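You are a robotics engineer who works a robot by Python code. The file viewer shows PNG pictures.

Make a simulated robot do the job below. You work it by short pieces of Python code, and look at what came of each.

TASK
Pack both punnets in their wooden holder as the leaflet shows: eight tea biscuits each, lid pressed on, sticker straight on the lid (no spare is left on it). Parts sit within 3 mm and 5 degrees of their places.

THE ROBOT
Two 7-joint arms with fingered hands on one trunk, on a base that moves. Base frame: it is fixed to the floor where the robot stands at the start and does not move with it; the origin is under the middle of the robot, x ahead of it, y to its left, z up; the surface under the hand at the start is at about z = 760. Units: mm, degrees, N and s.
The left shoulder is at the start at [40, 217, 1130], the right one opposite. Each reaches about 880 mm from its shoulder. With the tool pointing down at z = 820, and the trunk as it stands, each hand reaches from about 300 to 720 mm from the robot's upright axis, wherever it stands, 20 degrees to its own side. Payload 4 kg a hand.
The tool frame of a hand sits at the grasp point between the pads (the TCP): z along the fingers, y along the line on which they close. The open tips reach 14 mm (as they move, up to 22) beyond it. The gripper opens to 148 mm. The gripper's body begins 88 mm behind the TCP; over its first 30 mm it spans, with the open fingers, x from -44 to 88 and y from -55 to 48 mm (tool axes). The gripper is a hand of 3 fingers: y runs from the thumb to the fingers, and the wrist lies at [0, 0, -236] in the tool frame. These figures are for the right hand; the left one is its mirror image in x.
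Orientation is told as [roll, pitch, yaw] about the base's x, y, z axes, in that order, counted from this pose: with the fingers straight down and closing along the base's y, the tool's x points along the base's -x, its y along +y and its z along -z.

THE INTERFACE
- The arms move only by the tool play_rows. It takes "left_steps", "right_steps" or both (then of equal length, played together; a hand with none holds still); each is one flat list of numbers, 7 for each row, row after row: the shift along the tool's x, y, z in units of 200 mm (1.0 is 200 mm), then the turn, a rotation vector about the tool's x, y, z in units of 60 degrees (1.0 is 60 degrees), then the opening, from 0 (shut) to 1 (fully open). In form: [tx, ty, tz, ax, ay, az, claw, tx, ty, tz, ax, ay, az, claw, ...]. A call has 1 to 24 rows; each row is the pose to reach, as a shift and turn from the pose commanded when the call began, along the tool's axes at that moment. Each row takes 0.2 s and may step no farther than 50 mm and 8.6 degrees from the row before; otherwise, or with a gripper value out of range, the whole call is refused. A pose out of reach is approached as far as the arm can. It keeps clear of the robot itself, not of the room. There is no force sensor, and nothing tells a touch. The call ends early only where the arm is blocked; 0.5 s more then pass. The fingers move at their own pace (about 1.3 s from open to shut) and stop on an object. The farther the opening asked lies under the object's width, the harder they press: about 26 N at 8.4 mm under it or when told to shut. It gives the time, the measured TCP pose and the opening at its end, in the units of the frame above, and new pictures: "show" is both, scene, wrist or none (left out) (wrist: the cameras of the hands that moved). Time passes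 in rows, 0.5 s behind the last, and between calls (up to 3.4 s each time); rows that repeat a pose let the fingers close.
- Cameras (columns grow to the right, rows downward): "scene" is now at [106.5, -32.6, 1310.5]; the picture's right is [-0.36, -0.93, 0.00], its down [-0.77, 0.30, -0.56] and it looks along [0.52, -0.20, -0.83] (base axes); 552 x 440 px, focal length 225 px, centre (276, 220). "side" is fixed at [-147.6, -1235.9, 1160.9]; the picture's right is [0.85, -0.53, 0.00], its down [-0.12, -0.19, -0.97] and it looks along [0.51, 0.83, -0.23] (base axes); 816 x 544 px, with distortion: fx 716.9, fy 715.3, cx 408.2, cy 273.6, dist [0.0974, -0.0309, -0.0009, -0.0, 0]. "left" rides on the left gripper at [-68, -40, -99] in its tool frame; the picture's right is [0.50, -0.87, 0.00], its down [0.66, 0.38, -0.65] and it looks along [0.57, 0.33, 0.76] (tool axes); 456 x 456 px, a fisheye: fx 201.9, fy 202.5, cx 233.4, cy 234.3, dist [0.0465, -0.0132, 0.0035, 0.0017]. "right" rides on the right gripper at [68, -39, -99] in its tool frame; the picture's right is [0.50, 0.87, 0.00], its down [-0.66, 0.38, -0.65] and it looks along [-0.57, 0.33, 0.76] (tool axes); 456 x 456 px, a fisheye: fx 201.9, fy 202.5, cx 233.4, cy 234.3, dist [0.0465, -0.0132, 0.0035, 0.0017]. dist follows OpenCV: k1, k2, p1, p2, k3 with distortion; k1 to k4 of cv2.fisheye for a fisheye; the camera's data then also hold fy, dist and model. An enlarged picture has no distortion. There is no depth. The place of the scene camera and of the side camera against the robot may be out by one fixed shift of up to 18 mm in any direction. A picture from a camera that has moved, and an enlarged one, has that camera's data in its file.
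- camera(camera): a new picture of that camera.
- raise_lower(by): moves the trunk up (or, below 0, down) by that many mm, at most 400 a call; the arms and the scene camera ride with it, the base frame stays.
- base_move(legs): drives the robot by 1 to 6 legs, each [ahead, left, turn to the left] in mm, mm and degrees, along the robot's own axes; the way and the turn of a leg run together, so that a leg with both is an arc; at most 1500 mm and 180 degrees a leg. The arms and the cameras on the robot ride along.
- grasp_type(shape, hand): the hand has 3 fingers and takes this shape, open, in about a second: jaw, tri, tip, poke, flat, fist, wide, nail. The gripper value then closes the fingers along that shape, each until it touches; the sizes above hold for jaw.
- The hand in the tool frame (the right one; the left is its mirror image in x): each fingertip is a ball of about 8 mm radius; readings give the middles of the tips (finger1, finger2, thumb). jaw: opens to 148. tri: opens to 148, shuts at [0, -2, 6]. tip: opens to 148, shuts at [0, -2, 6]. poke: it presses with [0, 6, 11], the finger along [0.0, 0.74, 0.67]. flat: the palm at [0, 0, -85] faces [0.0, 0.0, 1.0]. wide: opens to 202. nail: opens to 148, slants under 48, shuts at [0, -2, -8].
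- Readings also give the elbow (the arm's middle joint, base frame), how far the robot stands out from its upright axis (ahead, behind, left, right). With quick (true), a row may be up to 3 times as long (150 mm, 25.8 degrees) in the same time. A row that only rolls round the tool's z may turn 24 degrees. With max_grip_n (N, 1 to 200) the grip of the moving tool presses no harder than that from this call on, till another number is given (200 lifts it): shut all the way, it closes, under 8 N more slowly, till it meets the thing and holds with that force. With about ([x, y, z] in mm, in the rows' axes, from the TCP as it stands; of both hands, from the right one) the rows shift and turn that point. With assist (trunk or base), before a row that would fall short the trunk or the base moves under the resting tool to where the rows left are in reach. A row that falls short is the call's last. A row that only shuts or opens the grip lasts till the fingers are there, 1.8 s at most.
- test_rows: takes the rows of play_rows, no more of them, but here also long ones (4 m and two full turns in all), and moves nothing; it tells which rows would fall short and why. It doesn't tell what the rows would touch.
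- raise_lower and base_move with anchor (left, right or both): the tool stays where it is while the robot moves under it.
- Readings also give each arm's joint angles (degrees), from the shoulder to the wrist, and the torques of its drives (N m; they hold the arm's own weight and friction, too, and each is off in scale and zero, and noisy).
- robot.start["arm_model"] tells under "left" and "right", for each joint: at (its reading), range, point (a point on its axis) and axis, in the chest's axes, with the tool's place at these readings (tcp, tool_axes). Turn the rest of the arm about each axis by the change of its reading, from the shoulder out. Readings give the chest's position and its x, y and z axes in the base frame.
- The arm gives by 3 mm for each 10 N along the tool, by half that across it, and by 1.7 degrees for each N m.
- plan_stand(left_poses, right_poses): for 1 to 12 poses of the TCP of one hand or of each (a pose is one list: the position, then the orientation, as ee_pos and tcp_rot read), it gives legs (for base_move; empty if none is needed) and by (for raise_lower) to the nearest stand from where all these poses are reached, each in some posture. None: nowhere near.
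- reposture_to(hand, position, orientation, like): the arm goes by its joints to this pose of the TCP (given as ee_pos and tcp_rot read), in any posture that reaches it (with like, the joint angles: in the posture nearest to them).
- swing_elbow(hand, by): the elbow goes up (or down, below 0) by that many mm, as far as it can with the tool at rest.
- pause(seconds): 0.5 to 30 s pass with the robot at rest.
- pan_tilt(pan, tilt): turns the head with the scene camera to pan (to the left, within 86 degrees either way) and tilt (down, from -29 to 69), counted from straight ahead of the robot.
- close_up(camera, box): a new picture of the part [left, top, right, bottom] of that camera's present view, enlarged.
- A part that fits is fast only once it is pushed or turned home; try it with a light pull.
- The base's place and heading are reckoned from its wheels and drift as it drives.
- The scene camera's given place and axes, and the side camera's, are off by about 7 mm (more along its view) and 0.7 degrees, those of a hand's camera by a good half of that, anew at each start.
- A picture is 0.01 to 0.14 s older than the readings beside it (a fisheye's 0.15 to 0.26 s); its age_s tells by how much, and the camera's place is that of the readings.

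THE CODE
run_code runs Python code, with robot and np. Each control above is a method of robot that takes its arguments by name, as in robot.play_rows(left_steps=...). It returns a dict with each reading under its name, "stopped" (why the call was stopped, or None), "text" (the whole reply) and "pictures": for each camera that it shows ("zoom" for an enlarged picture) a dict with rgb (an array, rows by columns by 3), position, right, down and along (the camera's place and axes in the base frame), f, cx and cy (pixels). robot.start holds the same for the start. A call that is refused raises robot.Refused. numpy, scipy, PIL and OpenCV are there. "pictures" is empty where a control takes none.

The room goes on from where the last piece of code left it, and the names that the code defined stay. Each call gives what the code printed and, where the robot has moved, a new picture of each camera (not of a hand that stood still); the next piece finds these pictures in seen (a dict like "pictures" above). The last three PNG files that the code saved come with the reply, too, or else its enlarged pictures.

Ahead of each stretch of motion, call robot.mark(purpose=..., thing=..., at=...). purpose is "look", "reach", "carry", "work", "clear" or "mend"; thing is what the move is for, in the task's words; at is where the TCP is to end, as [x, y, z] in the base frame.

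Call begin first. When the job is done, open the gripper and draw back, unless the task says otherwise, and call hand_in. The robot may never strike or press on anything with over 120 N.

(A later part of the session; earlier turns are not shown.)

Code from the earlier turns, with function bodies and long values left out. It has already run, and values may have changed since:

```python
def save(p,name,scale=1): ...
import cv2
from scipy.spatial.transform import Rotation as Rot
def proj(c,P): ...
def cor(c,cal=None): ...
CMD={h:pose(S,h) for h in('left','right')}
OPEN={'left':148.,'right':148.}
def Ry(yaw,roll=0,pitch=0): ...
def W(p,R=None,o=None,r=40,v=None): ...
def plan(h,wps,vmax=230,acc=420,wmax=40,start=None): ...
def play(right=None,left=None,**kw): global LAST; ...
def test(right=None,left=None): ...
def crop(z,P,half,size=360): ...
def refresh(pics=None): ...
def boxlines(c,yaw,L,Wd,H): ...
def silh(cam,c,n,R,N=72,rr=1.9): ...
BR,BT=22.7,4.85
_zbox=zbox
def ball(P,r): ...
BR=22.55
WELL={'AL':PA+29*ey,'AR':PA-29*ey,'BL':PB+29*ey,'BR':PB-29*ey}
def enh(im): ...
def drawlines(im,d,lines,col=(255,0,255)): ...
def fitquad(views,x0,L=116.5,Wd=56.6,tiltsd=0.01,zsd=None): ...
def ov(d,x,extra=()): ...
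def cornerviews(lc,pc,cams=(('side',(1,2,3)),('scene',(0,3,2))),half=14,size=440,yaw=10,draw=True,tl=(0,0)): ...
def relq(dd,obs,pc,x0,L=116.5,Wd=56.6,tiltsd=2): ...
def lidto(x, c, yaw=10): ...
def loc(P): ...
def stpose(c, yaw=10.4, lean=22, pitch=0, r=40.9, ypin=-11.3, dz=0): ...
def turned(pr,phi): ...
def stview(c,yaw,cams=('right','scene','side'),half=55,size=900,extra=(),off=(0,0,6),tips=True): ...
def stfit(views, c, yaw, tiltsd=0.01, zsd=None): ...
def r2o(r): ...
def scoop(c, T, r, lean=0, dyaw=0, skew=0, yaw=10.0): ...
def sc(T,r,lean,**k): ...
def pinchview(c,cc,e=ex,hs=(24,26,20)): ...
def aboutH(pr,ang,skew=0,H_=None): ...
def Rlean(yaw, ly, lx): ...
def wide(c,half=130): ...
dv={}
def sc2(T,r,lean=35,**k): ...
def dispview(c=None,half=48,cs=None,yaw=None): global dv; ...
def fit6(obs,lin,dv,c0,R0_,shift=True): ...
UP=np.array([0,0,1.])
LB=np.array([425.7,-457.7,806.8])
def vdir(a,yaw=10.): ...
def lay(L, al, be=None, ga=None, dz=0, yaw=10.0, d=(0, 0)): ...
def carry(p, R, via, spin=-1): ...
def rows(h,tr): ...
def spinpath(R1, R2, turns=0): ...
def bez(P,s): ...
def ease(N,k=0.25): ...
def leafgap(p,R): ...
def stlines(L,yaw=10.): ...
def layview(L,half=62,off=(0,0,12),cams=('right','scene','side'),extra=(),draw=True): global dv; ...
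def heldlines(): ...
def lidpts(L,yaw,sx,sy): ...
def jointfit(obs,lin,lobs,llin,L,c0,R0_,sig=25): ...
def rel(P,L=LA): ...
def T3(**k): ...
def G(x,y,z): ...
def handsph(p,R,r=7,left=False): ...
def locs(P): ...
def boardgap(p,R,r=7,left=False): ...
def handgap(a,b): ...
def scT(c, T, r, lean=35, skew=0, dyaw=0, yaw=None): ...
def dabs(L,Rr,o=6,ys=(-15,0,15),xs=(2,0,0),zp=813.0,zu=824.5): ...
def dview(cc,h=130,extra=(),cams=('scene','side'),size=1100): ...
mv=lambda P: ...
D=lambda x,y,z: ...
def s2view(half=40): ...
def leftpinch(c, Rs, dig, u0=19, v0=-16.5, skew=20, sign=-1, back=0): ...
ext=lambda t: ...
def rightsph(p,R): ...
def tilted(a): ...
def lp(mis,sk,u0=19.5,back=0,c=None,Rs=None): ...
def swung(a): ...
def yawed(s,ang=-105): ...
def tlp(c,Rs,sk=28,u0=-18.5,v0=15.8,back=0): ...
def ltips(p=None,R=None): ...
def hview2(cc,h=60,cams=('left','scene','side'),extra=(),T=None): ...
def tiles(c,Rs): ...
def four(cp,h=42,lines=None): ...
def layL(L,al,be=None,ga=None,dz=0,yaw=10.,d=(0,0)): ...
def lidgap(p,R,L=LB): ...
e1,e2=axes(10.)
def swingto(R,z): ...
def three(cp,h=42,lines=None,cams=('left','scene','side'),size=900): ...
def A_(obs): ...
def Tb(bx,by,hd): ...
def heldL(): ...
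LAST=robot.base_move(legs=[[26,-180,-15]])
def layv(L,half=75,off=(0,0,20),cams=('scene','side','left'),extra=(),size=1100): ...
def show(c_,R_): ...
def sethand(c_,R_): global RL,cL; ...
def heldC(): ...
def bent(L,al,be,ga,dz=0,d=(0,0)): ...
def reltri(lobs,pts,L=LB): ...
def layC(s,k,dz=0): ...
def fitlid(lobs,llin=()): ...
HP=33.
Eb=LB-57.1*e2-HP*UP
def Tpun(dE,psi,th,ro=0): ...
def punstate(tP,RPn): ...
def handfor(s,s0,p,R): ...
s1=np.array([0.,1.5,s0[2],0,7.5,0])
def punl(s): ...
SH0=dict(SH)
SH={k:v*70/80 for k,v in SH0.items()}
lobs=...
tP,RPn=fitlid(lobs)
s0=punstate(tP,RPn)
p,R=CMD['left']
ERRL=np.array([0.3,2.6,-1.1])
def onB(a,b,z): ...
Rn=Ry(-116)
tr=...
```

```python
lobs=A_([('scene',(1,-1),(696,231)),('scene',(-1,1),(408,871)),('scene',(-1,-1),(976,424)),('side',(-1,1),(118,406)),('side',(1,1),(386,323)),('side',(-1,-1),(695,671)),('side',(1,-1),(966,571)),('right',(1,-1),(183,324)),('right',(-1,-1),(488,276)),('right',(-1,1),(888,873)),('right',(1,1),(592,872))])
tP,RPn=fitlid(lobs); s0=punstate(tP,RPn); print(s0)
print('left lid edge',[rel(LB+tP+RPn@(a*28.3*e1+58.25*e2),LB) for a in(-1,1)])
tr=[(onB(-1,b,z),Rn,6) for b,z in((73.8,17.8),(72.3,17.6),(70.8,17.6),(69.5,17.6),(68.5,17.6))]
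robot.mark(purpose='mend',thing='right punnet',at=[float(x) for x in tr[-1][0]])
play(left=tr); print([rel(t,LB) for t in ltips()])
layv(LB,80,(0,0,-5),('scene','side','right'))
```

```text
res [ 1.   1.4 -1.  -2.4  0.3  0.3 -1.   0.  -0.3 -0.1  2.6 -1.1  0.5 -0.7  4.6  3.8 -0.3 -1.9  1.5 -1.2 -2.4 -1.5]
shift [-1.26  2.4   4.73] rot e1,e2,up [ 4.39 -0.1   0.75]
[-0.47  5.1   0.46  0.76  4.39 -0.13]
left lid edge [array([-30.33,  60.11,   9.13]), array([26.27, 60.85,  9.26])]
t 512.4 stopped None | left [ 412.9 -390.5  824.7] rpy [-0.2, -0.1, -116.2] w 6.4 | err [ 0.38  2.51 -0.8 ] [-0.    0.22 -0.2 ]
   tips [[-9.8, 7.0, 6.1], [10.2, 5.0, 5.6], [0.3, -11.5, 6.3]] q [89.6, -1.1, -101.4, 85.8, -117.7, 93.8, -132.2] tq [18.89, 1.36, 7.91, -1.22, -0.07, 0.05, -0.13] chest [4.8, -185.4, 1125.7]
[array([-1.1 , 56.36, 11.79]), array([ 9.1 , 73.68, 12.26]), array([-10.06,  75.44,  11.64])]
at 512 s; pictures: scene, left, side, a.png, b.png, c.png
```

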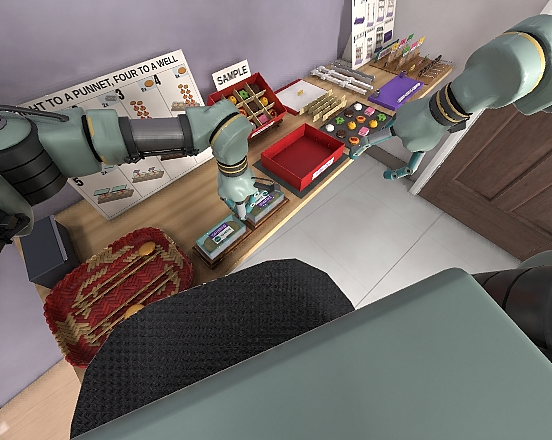

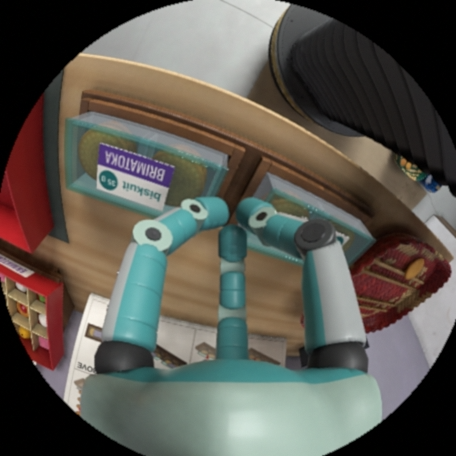

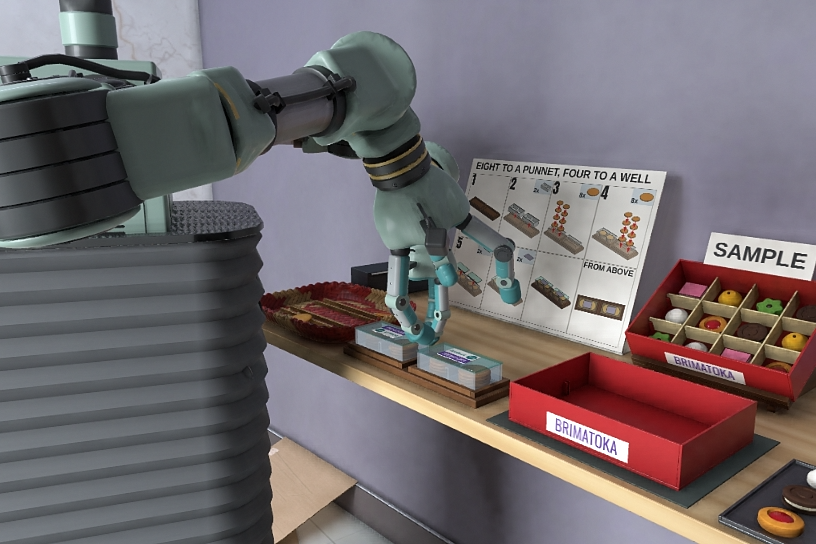

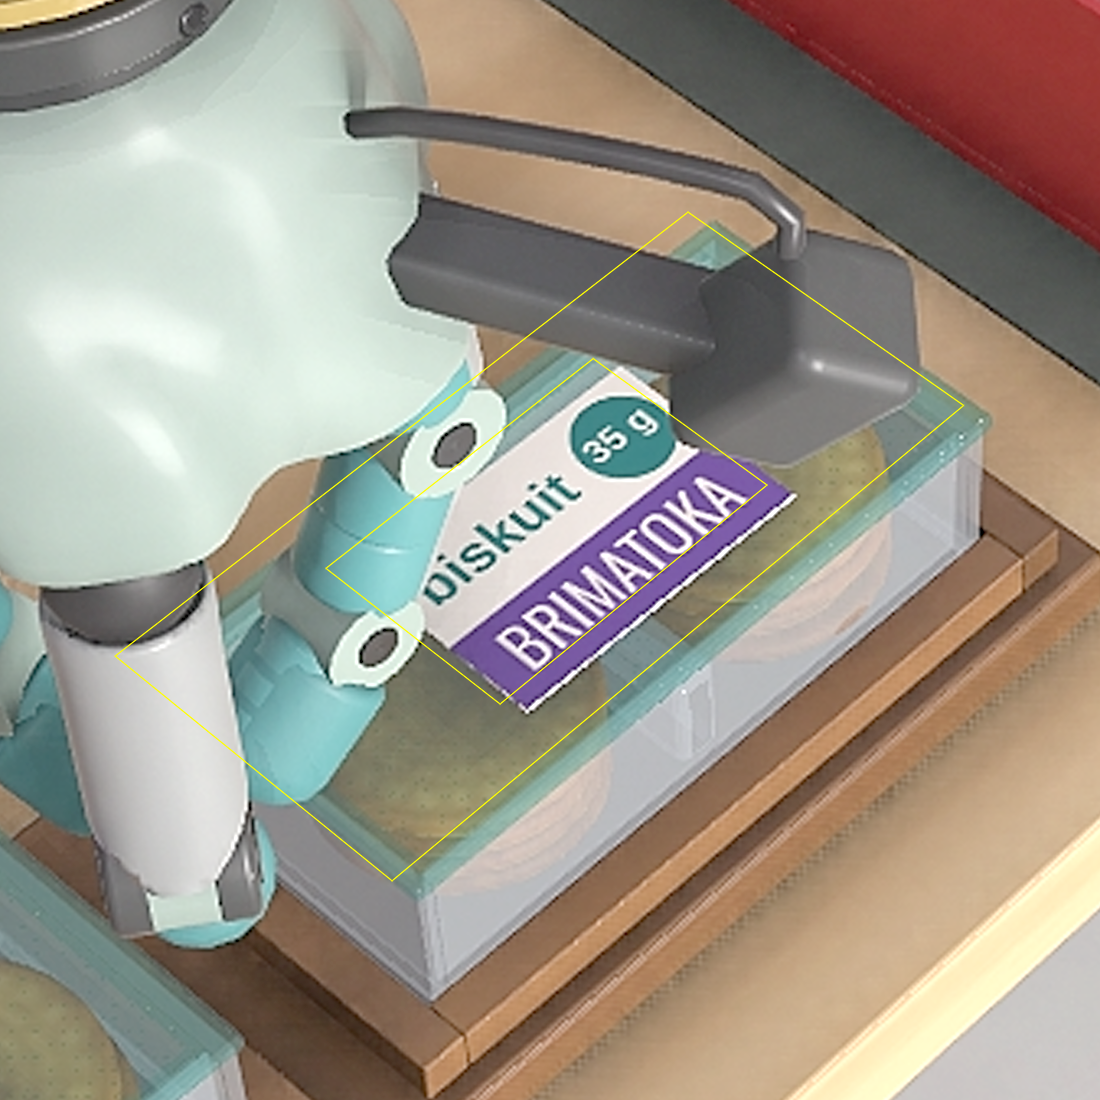

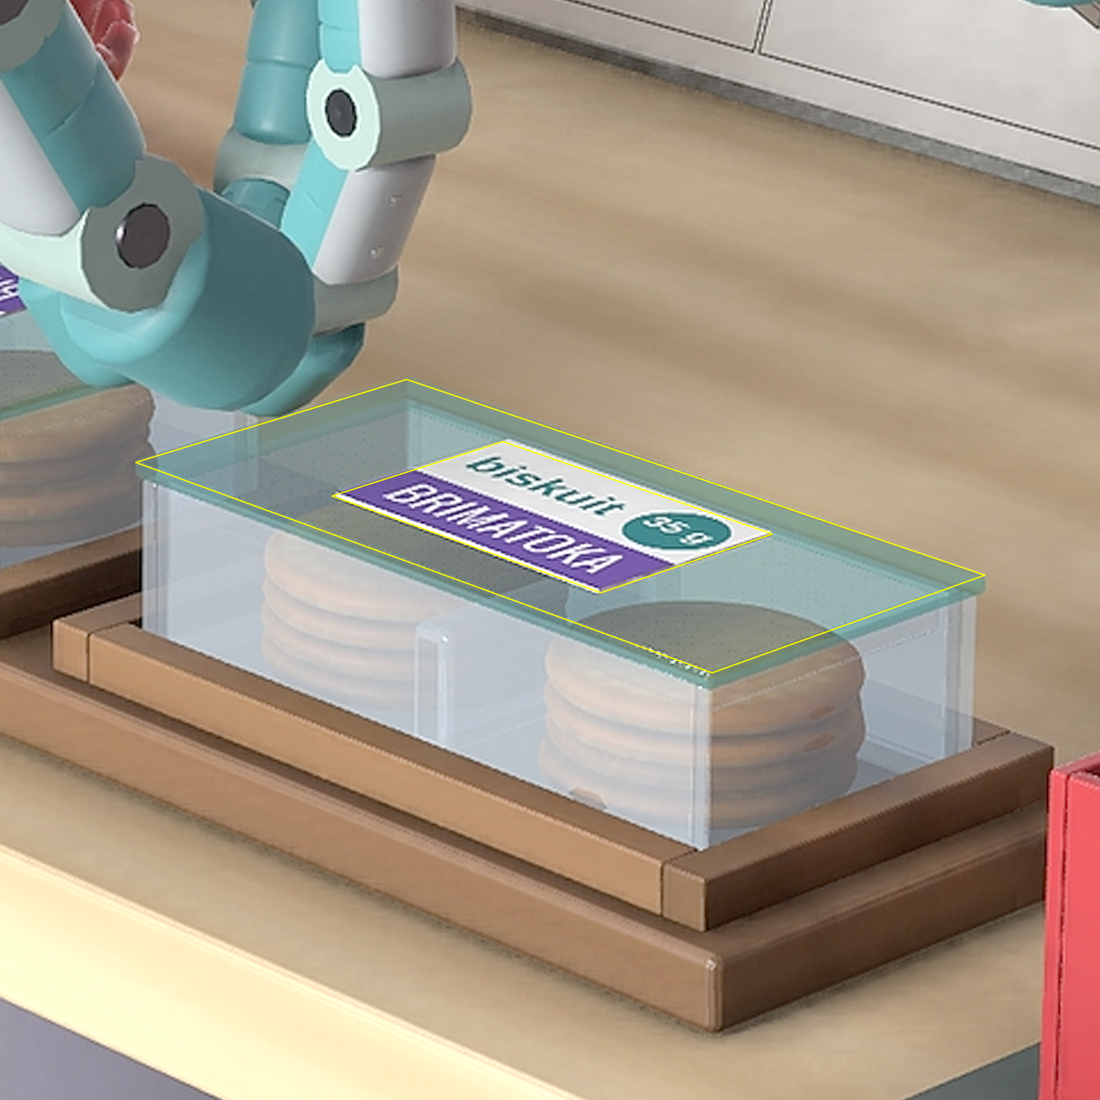

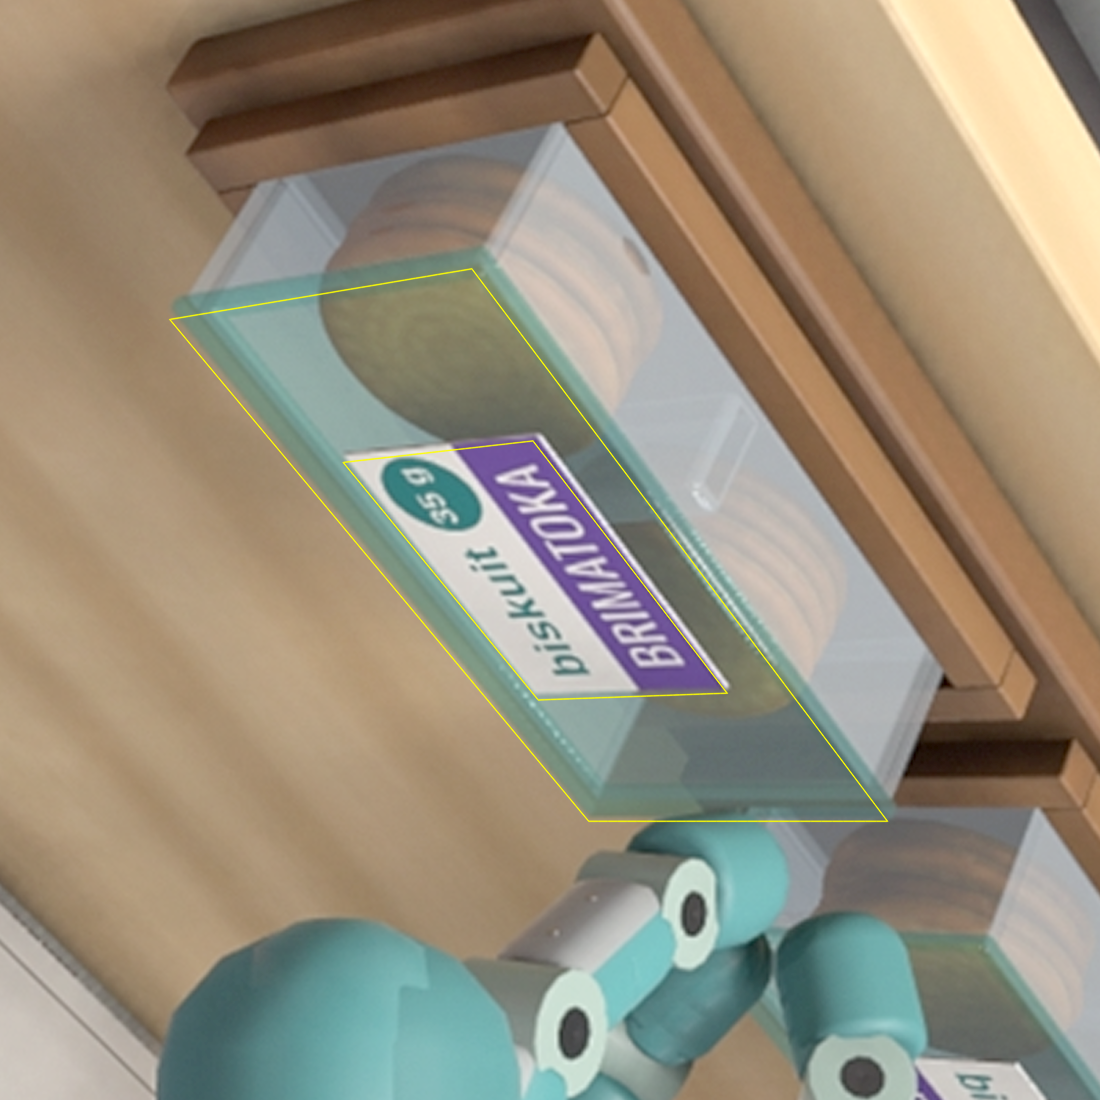

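```python
ERRL=np.array([0.3,2.6,-1.2]); zp,zu=7.2,19.
pts=[(-1,66,20),(0,56,21),(2,40,21),(3.5,24,20),(4,16.5,17.5),(4,16,12.5),(4,16,zp),(4,16,zp),(4,16,13),(3.4,13.6,zu),(0.6,2.4,zu),(0,0,13),(0,0,zp),(0,0,zp),(0,0,13),(0,-2.3,zu),(0,-12.7,zu),(0,-15,13),(0,-15,zp),(0,-15,zp),(0,-15,13),(0,-14,20),(0,-10,29)]
tr=[(onB(*q),Rn,6) for q in pts]; test(left=tr)
robot.mark(purpose='work',thing='second sticker',at=[float(x) for x in onB(0,-15,zp)])
play(left=tr,max_grip_n=200)
layv(LB,80,(0,0,-5),('scene','side','right')); print(BR,BT,{k:rel(np.r_[WELL[k][:2],806.8],LB) for k in WELL} if isinstance(WELL,dict) else WELL)
```

```text
23 rows: every row is in reach
left fingertips at the last pose, as now bent (base frame): [[429.0, -480.0, 830.0], [437.0, -461.0, 830.0], [417.0, -463.0, 830.0]]
t 517.6 stopped None | left [ 428.8 -468.4  835.3] rpy [-0.2, -0.1, -116.2] w 5.9 | err [ 1.66  1.75 -1.7 ] [-0.    0.22 -0.2 ]
   tips [[-9.8, 7.0, 6.1], [9.9, 6.3, 5.4], [0.3, -11.5, 6.3]] q [89.3, -14.4, -100.9, 61.5, -114.4, 96.0, -144.5] tq [19.55, 1.31, 6.86, -1.34, -0.03, 0.23, 0.0] chest [4.1, -186.7, 1127.7]
22.55 4.85 {'AL': array([ -0.14, 177.07,   0.  ]), 'AR': array([ -0.14, 119.07,   0.  ]), 'BL': array([-0.37, 29.21,  0.  ]), 'BR': array([ -0.37, -28.79,   0.  ])}
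at 518 s; pictures: scene, left, side, a.png, b.png, c.png
```

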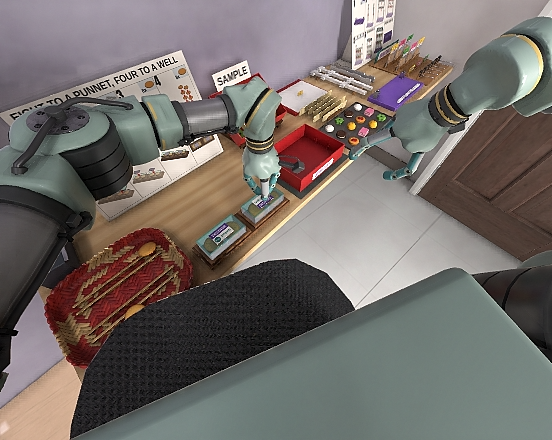

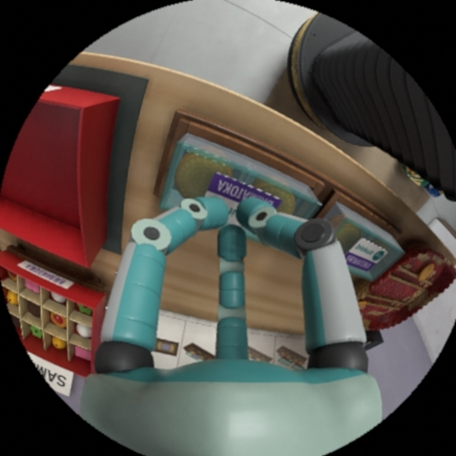

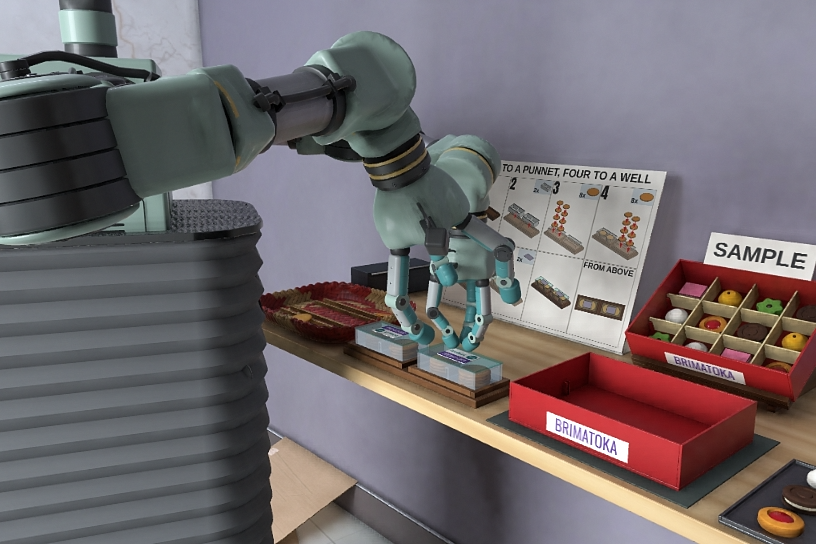

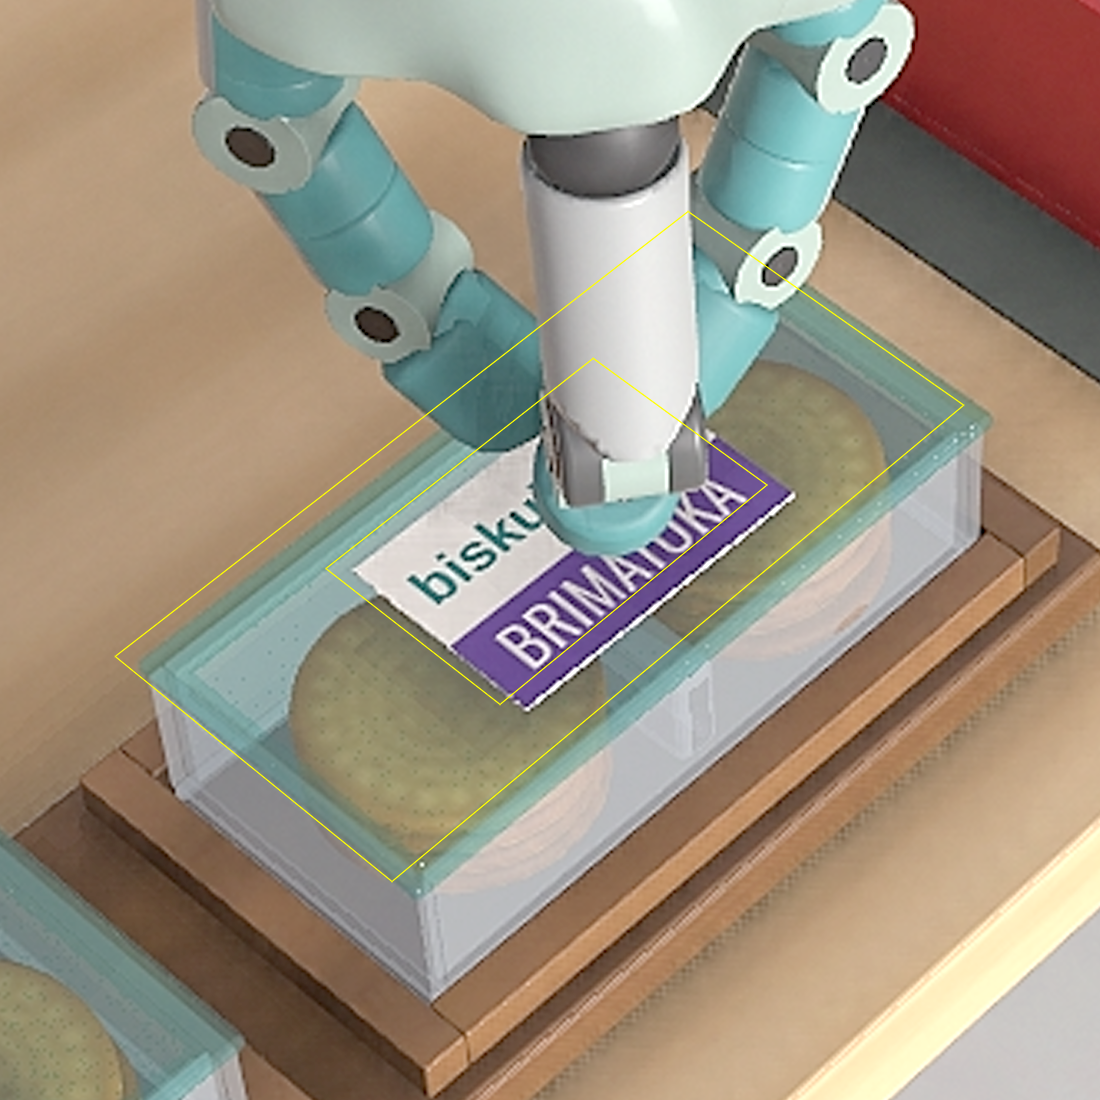

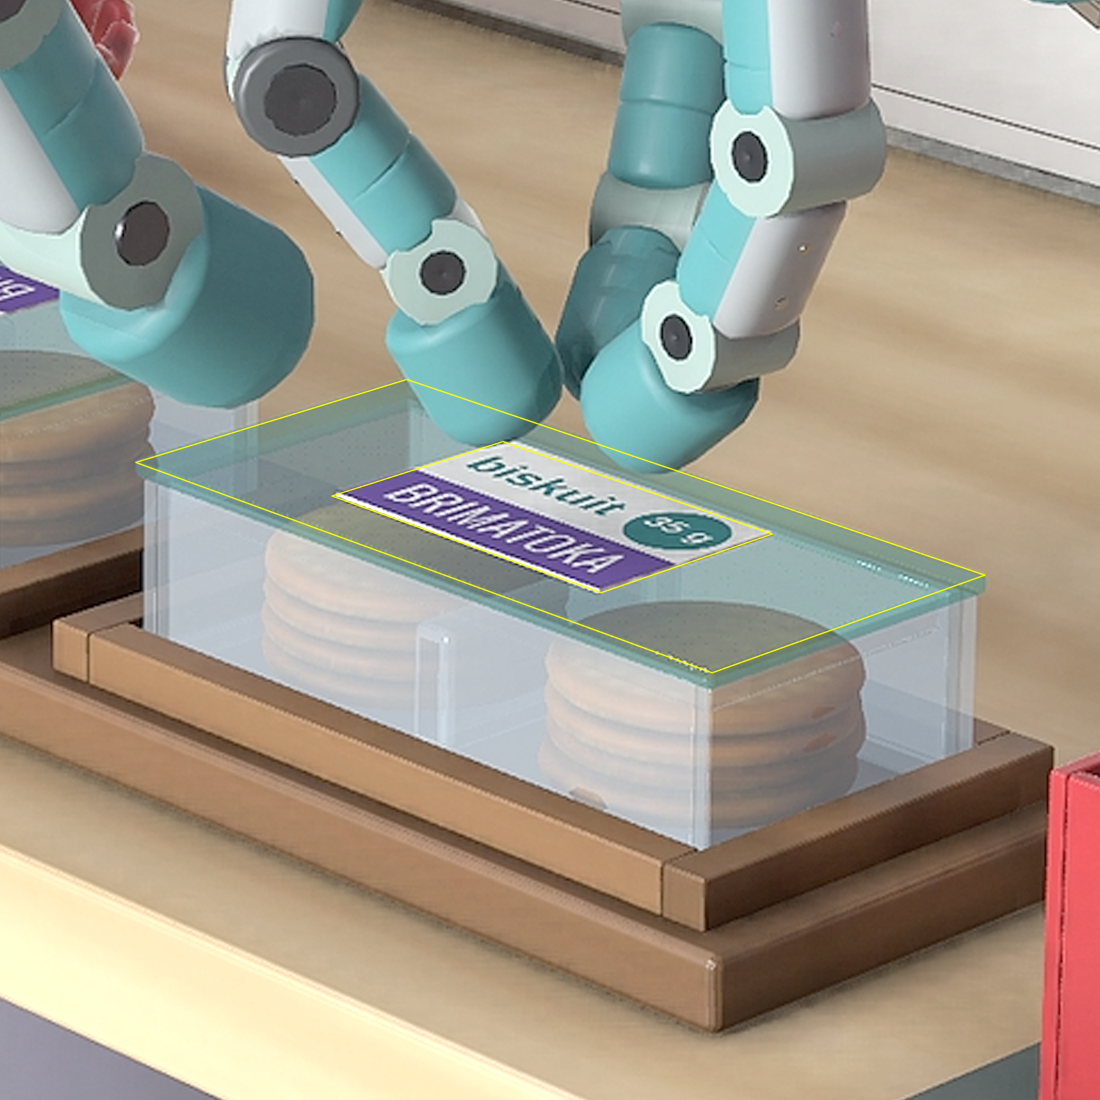

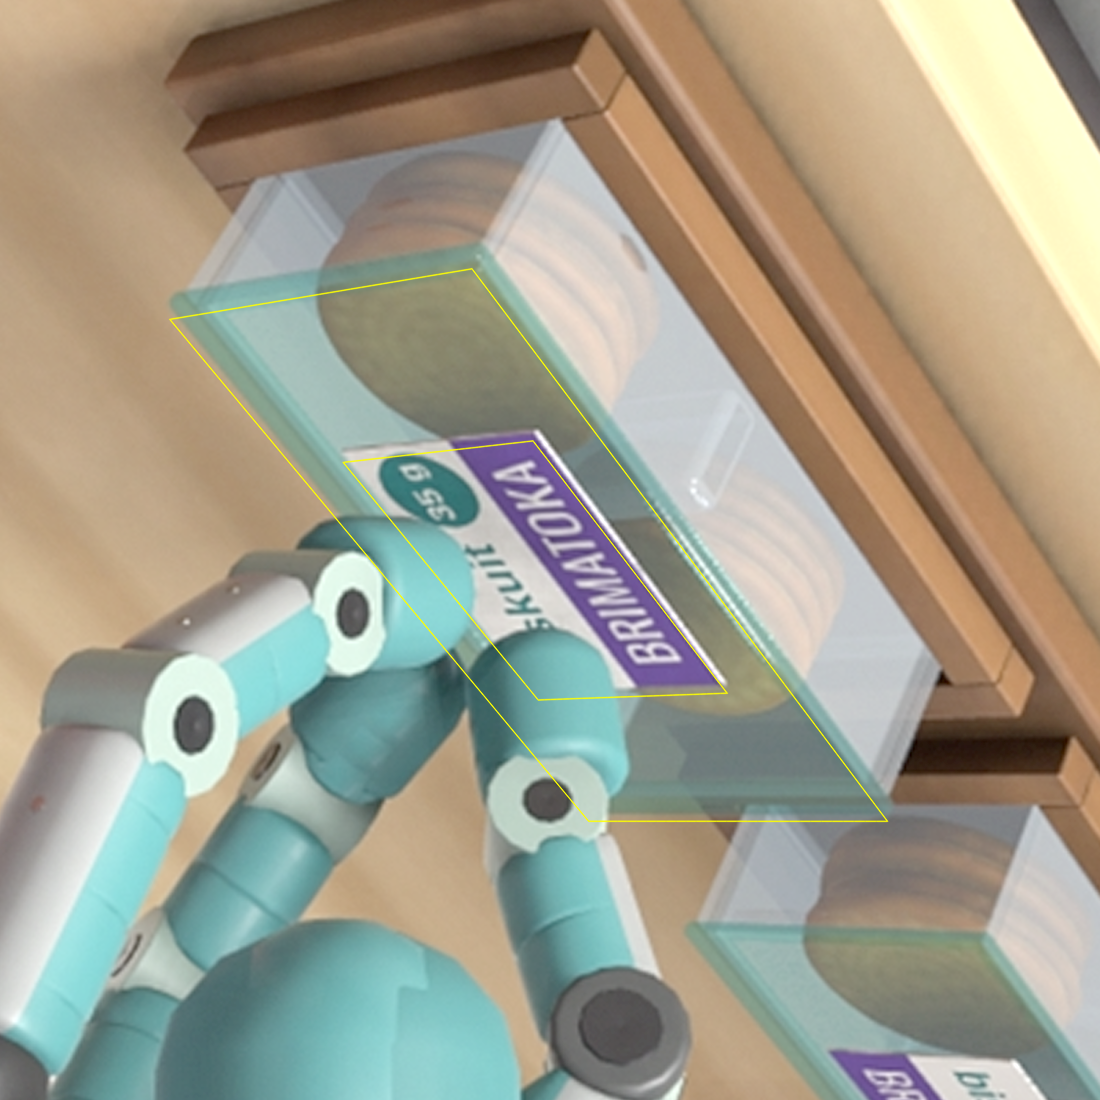

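```python
def wellv(c,h=36,cams=('side','right','left','scene'),size=900,lines=()):
    ims=[]
    for cam in cams:
        refresh({cam:robot.camera(camera=cam)['pictures'][cam]})
        z=_zbox(cam,ball(c,h+8),3); d=crop(z,c,h,size); dv[cam]=d; ims.append(drawlines(enh(d['rgb']).copy(),d,list(lines),(255,0,0)))
    for i,n in zip(range(0,len(ims),2),'ab'): save(np.hstack(ims[i:i+2]),n+'.png')
cR=LB-29*e2-16*UP
wellv(cR,42)
```

```text
at 518 s; pictures: a.png, b.png
```

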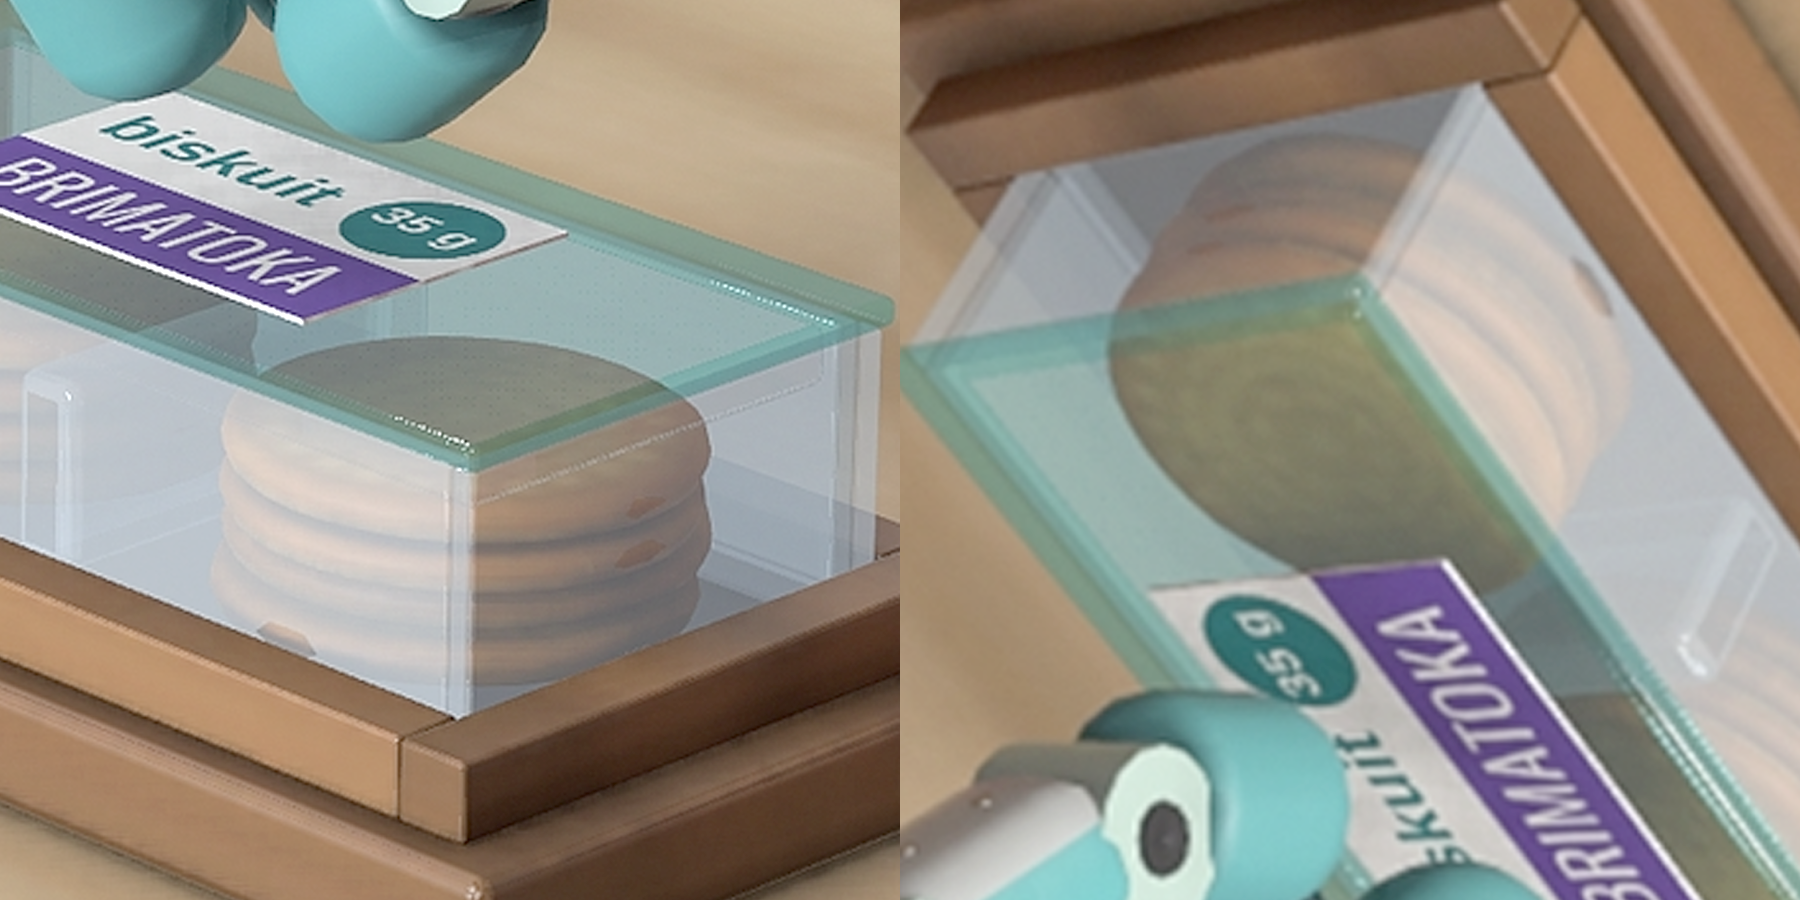

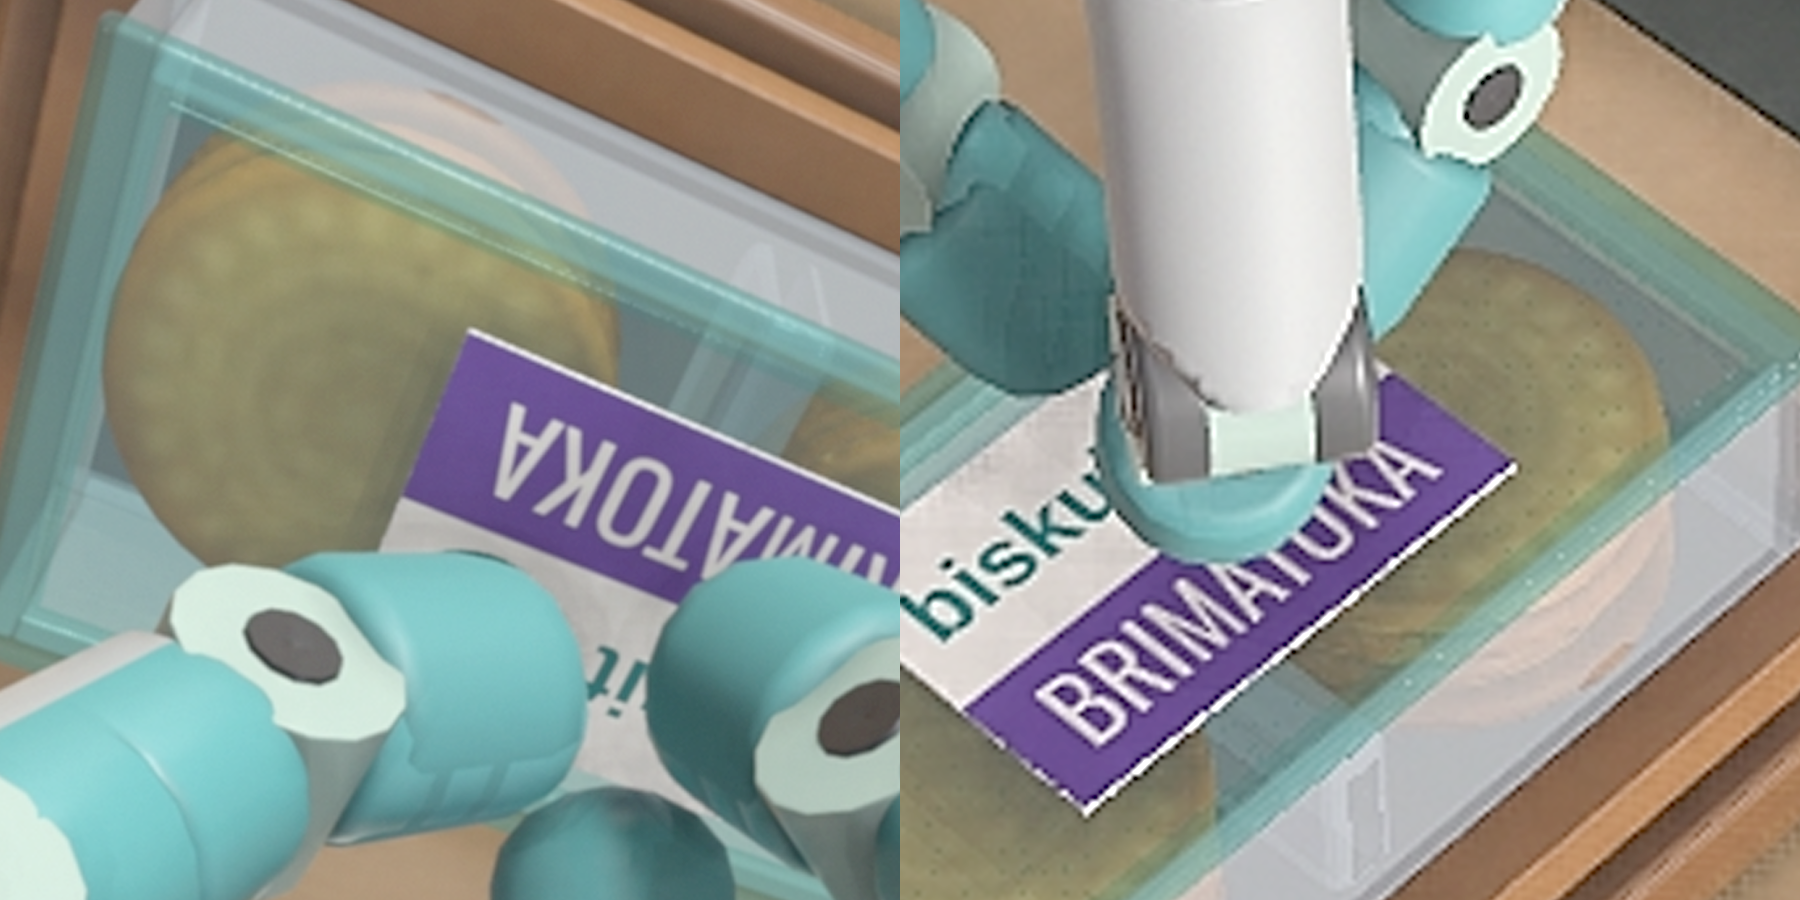

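```python
print(CMD['left'][0],OPEN,LAST['t'])
ref={'side':[((-28.3,-58.25,0),(468,453)),((28.3,-58.25,0),(893,303)),((-17.8,-27.2,1.2),(303,317)),((17.8,-27.2,1.2),(567,231))],
     'right':[((-28.3,-58.25,0),(456,291)),((-17.8,-27.2,1.2),(545,559)),((17.8,-27.2,1.2),(249,590))],
     'left':[((-17.8,-27.2,1.2),(468,333))],
     'scene':[((-17.8,-27.2,1.2),(615,463)),((-17.8,27.2,1.2),(186,809))]}
PB_=lambda q,L=LB: L+q[0]*e1+q[1]*e2+q[2]*UP
SHW={}
for k,v in ref.items():
    dd=np.array([np.array(uv)-proj(cor(dv[k]),PB_(q))[0] for q,uv in v]); SHW[k]=dd.mean(0); print(k,np.round(dd,1).tolist())
def ovl(k,cs,L=LB):
    im=enh(dv[k]['rgb']).copy()
    for c,col in zip(cs,((255,0,0),(0,160,0),(0,0,255),(255,0,255))):
        S=silh(cor(dv[k]),PB_(c,L),UP*1.,BR)+SHW[k]; cv2.polylines(im,[np.round((S-.5)*16).astype(np.int32)],True,col,1,cv2.LINE_AA,4)
    return im
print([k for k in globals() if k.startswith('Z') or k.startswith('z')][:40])
zs=[-30.5+BT*(i+.5) for i in range(4)]
cs=[(0,-29,z) for z in zs]
save(np.hstack([ovl('side',cs),ovl('right',cs)]),'a.png'); save(np.hstack([ovl('left',cs),ovl('scene',cs)]),'b.png')
```

```text
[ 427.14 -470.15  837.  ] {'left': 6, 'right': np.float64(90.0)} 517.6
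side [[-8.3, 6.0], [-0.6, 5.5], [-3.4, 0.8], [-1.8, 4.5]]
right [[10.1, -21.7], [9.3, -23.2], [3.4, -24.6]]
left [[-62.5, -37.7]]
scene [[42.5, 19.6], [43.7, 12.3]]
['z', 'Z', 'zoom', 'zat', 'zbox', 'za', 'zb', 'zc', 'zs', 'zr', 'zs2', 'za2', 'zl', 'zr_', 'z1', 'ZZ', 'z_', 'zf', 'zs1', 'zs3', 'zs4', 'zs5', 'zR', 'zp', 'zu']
at 518 s; pictures: a.png, b.png
```

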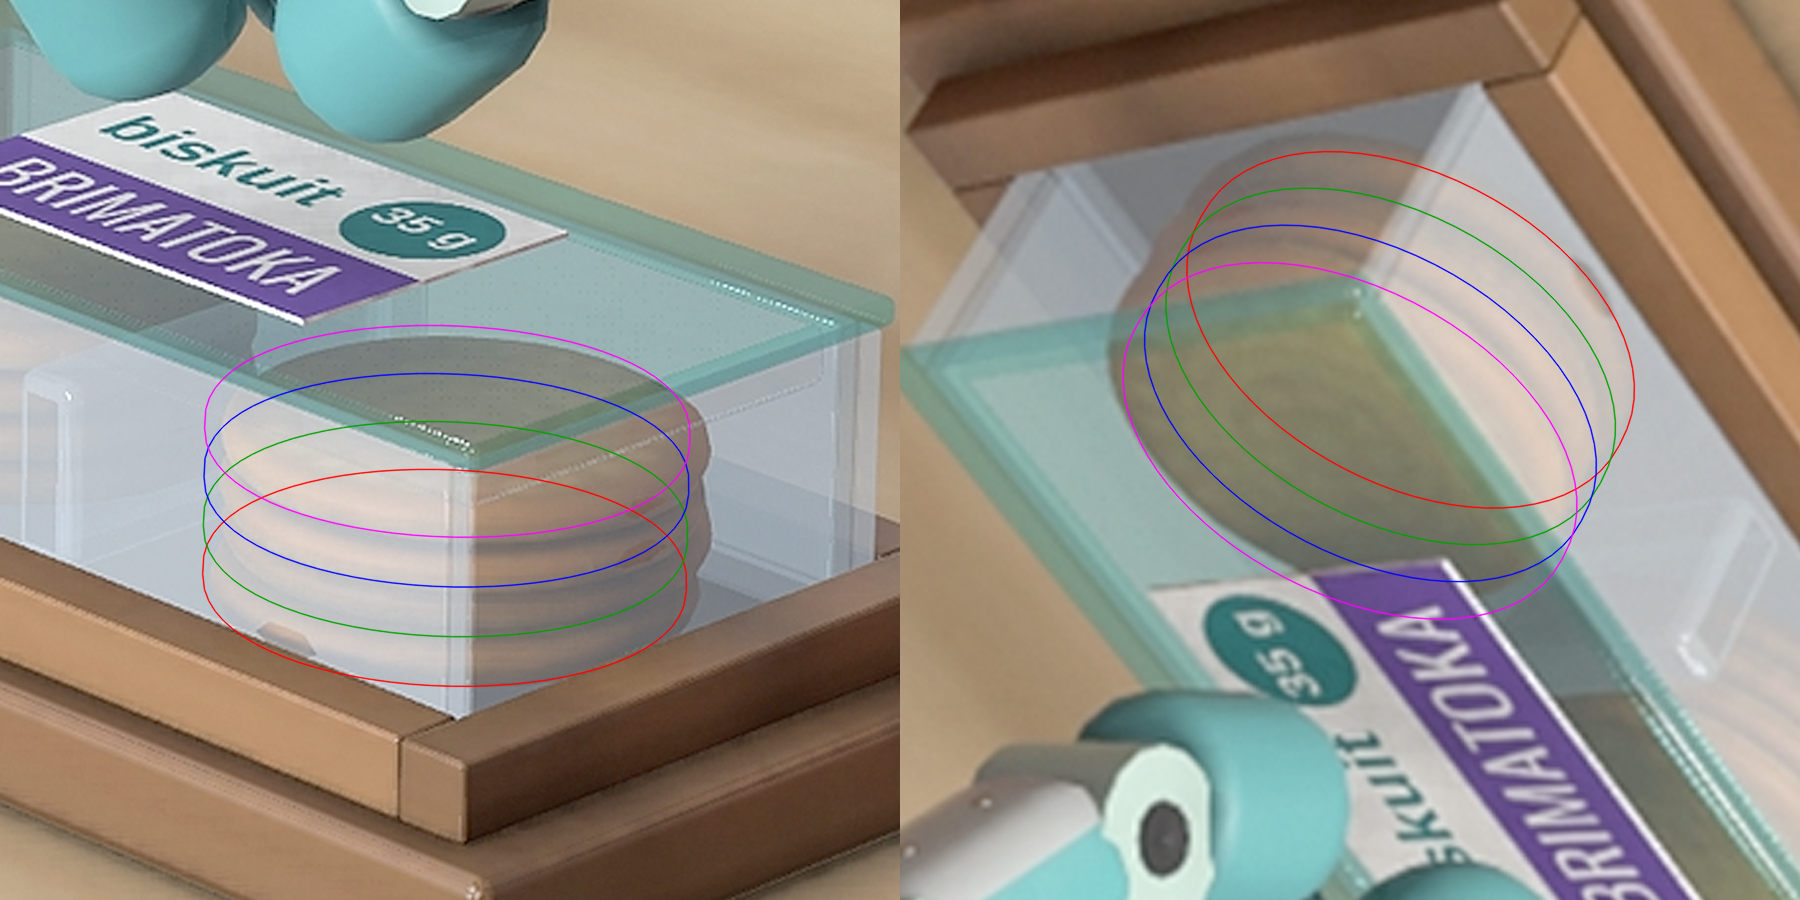

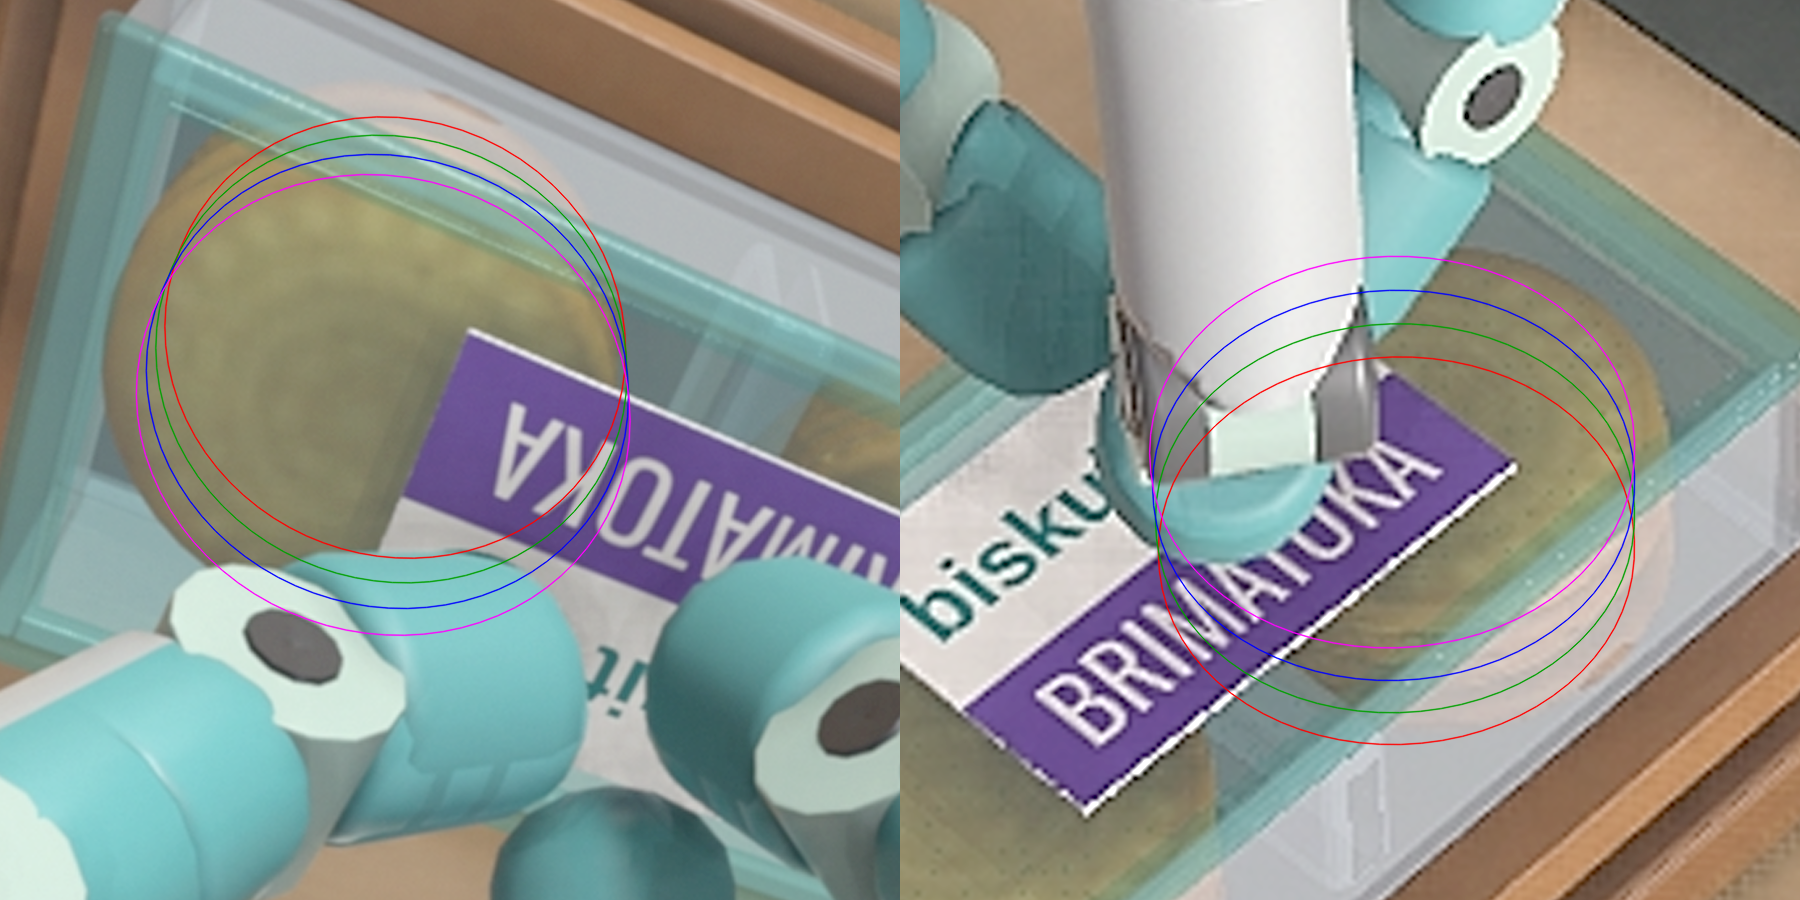

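```python
dvR=dict(dv); SHR=dict(SHW)
cLft=LB+29*e2-16*UP
wellv(cLft,42)
cs=[(0,29,z-0.6) for z in zs]
save(np.hstack([ovl('side',cs),ovl('right',cs)]),'a.png'); save(np.hstack([ovl('left',cs),ovl('scene',cs)]),'b.png')
for k in('side','right','left','scene'):
    print(k,[np.round(proj(cor(dv[k]),PB_(q))[0]+SHW[k]).tolist() for q in((-17.8,27.2,1.2),(17.8,27.2,1.2),(-28.3,58.25,0),(28.3,58.25,0))])
```

```text
side [[324.0, 328.0], [596.0, 241.0], [11.0, 283.0], [443.0, 150.0]]
right [[539.0, 553.0], [230.0, 564.0], [804.0, 755.0], [316.0, 755.0]]
left [[520.0, 354.0], [298.0, 659.0], [909.0, 376.0], [516.0, 817.0]]
scene [[629.0, 448.0], [358.0, 237.0], [462.0, 729.0], [32.0, 379.0]]
at 518 s; pictures: a.png, b.png
```

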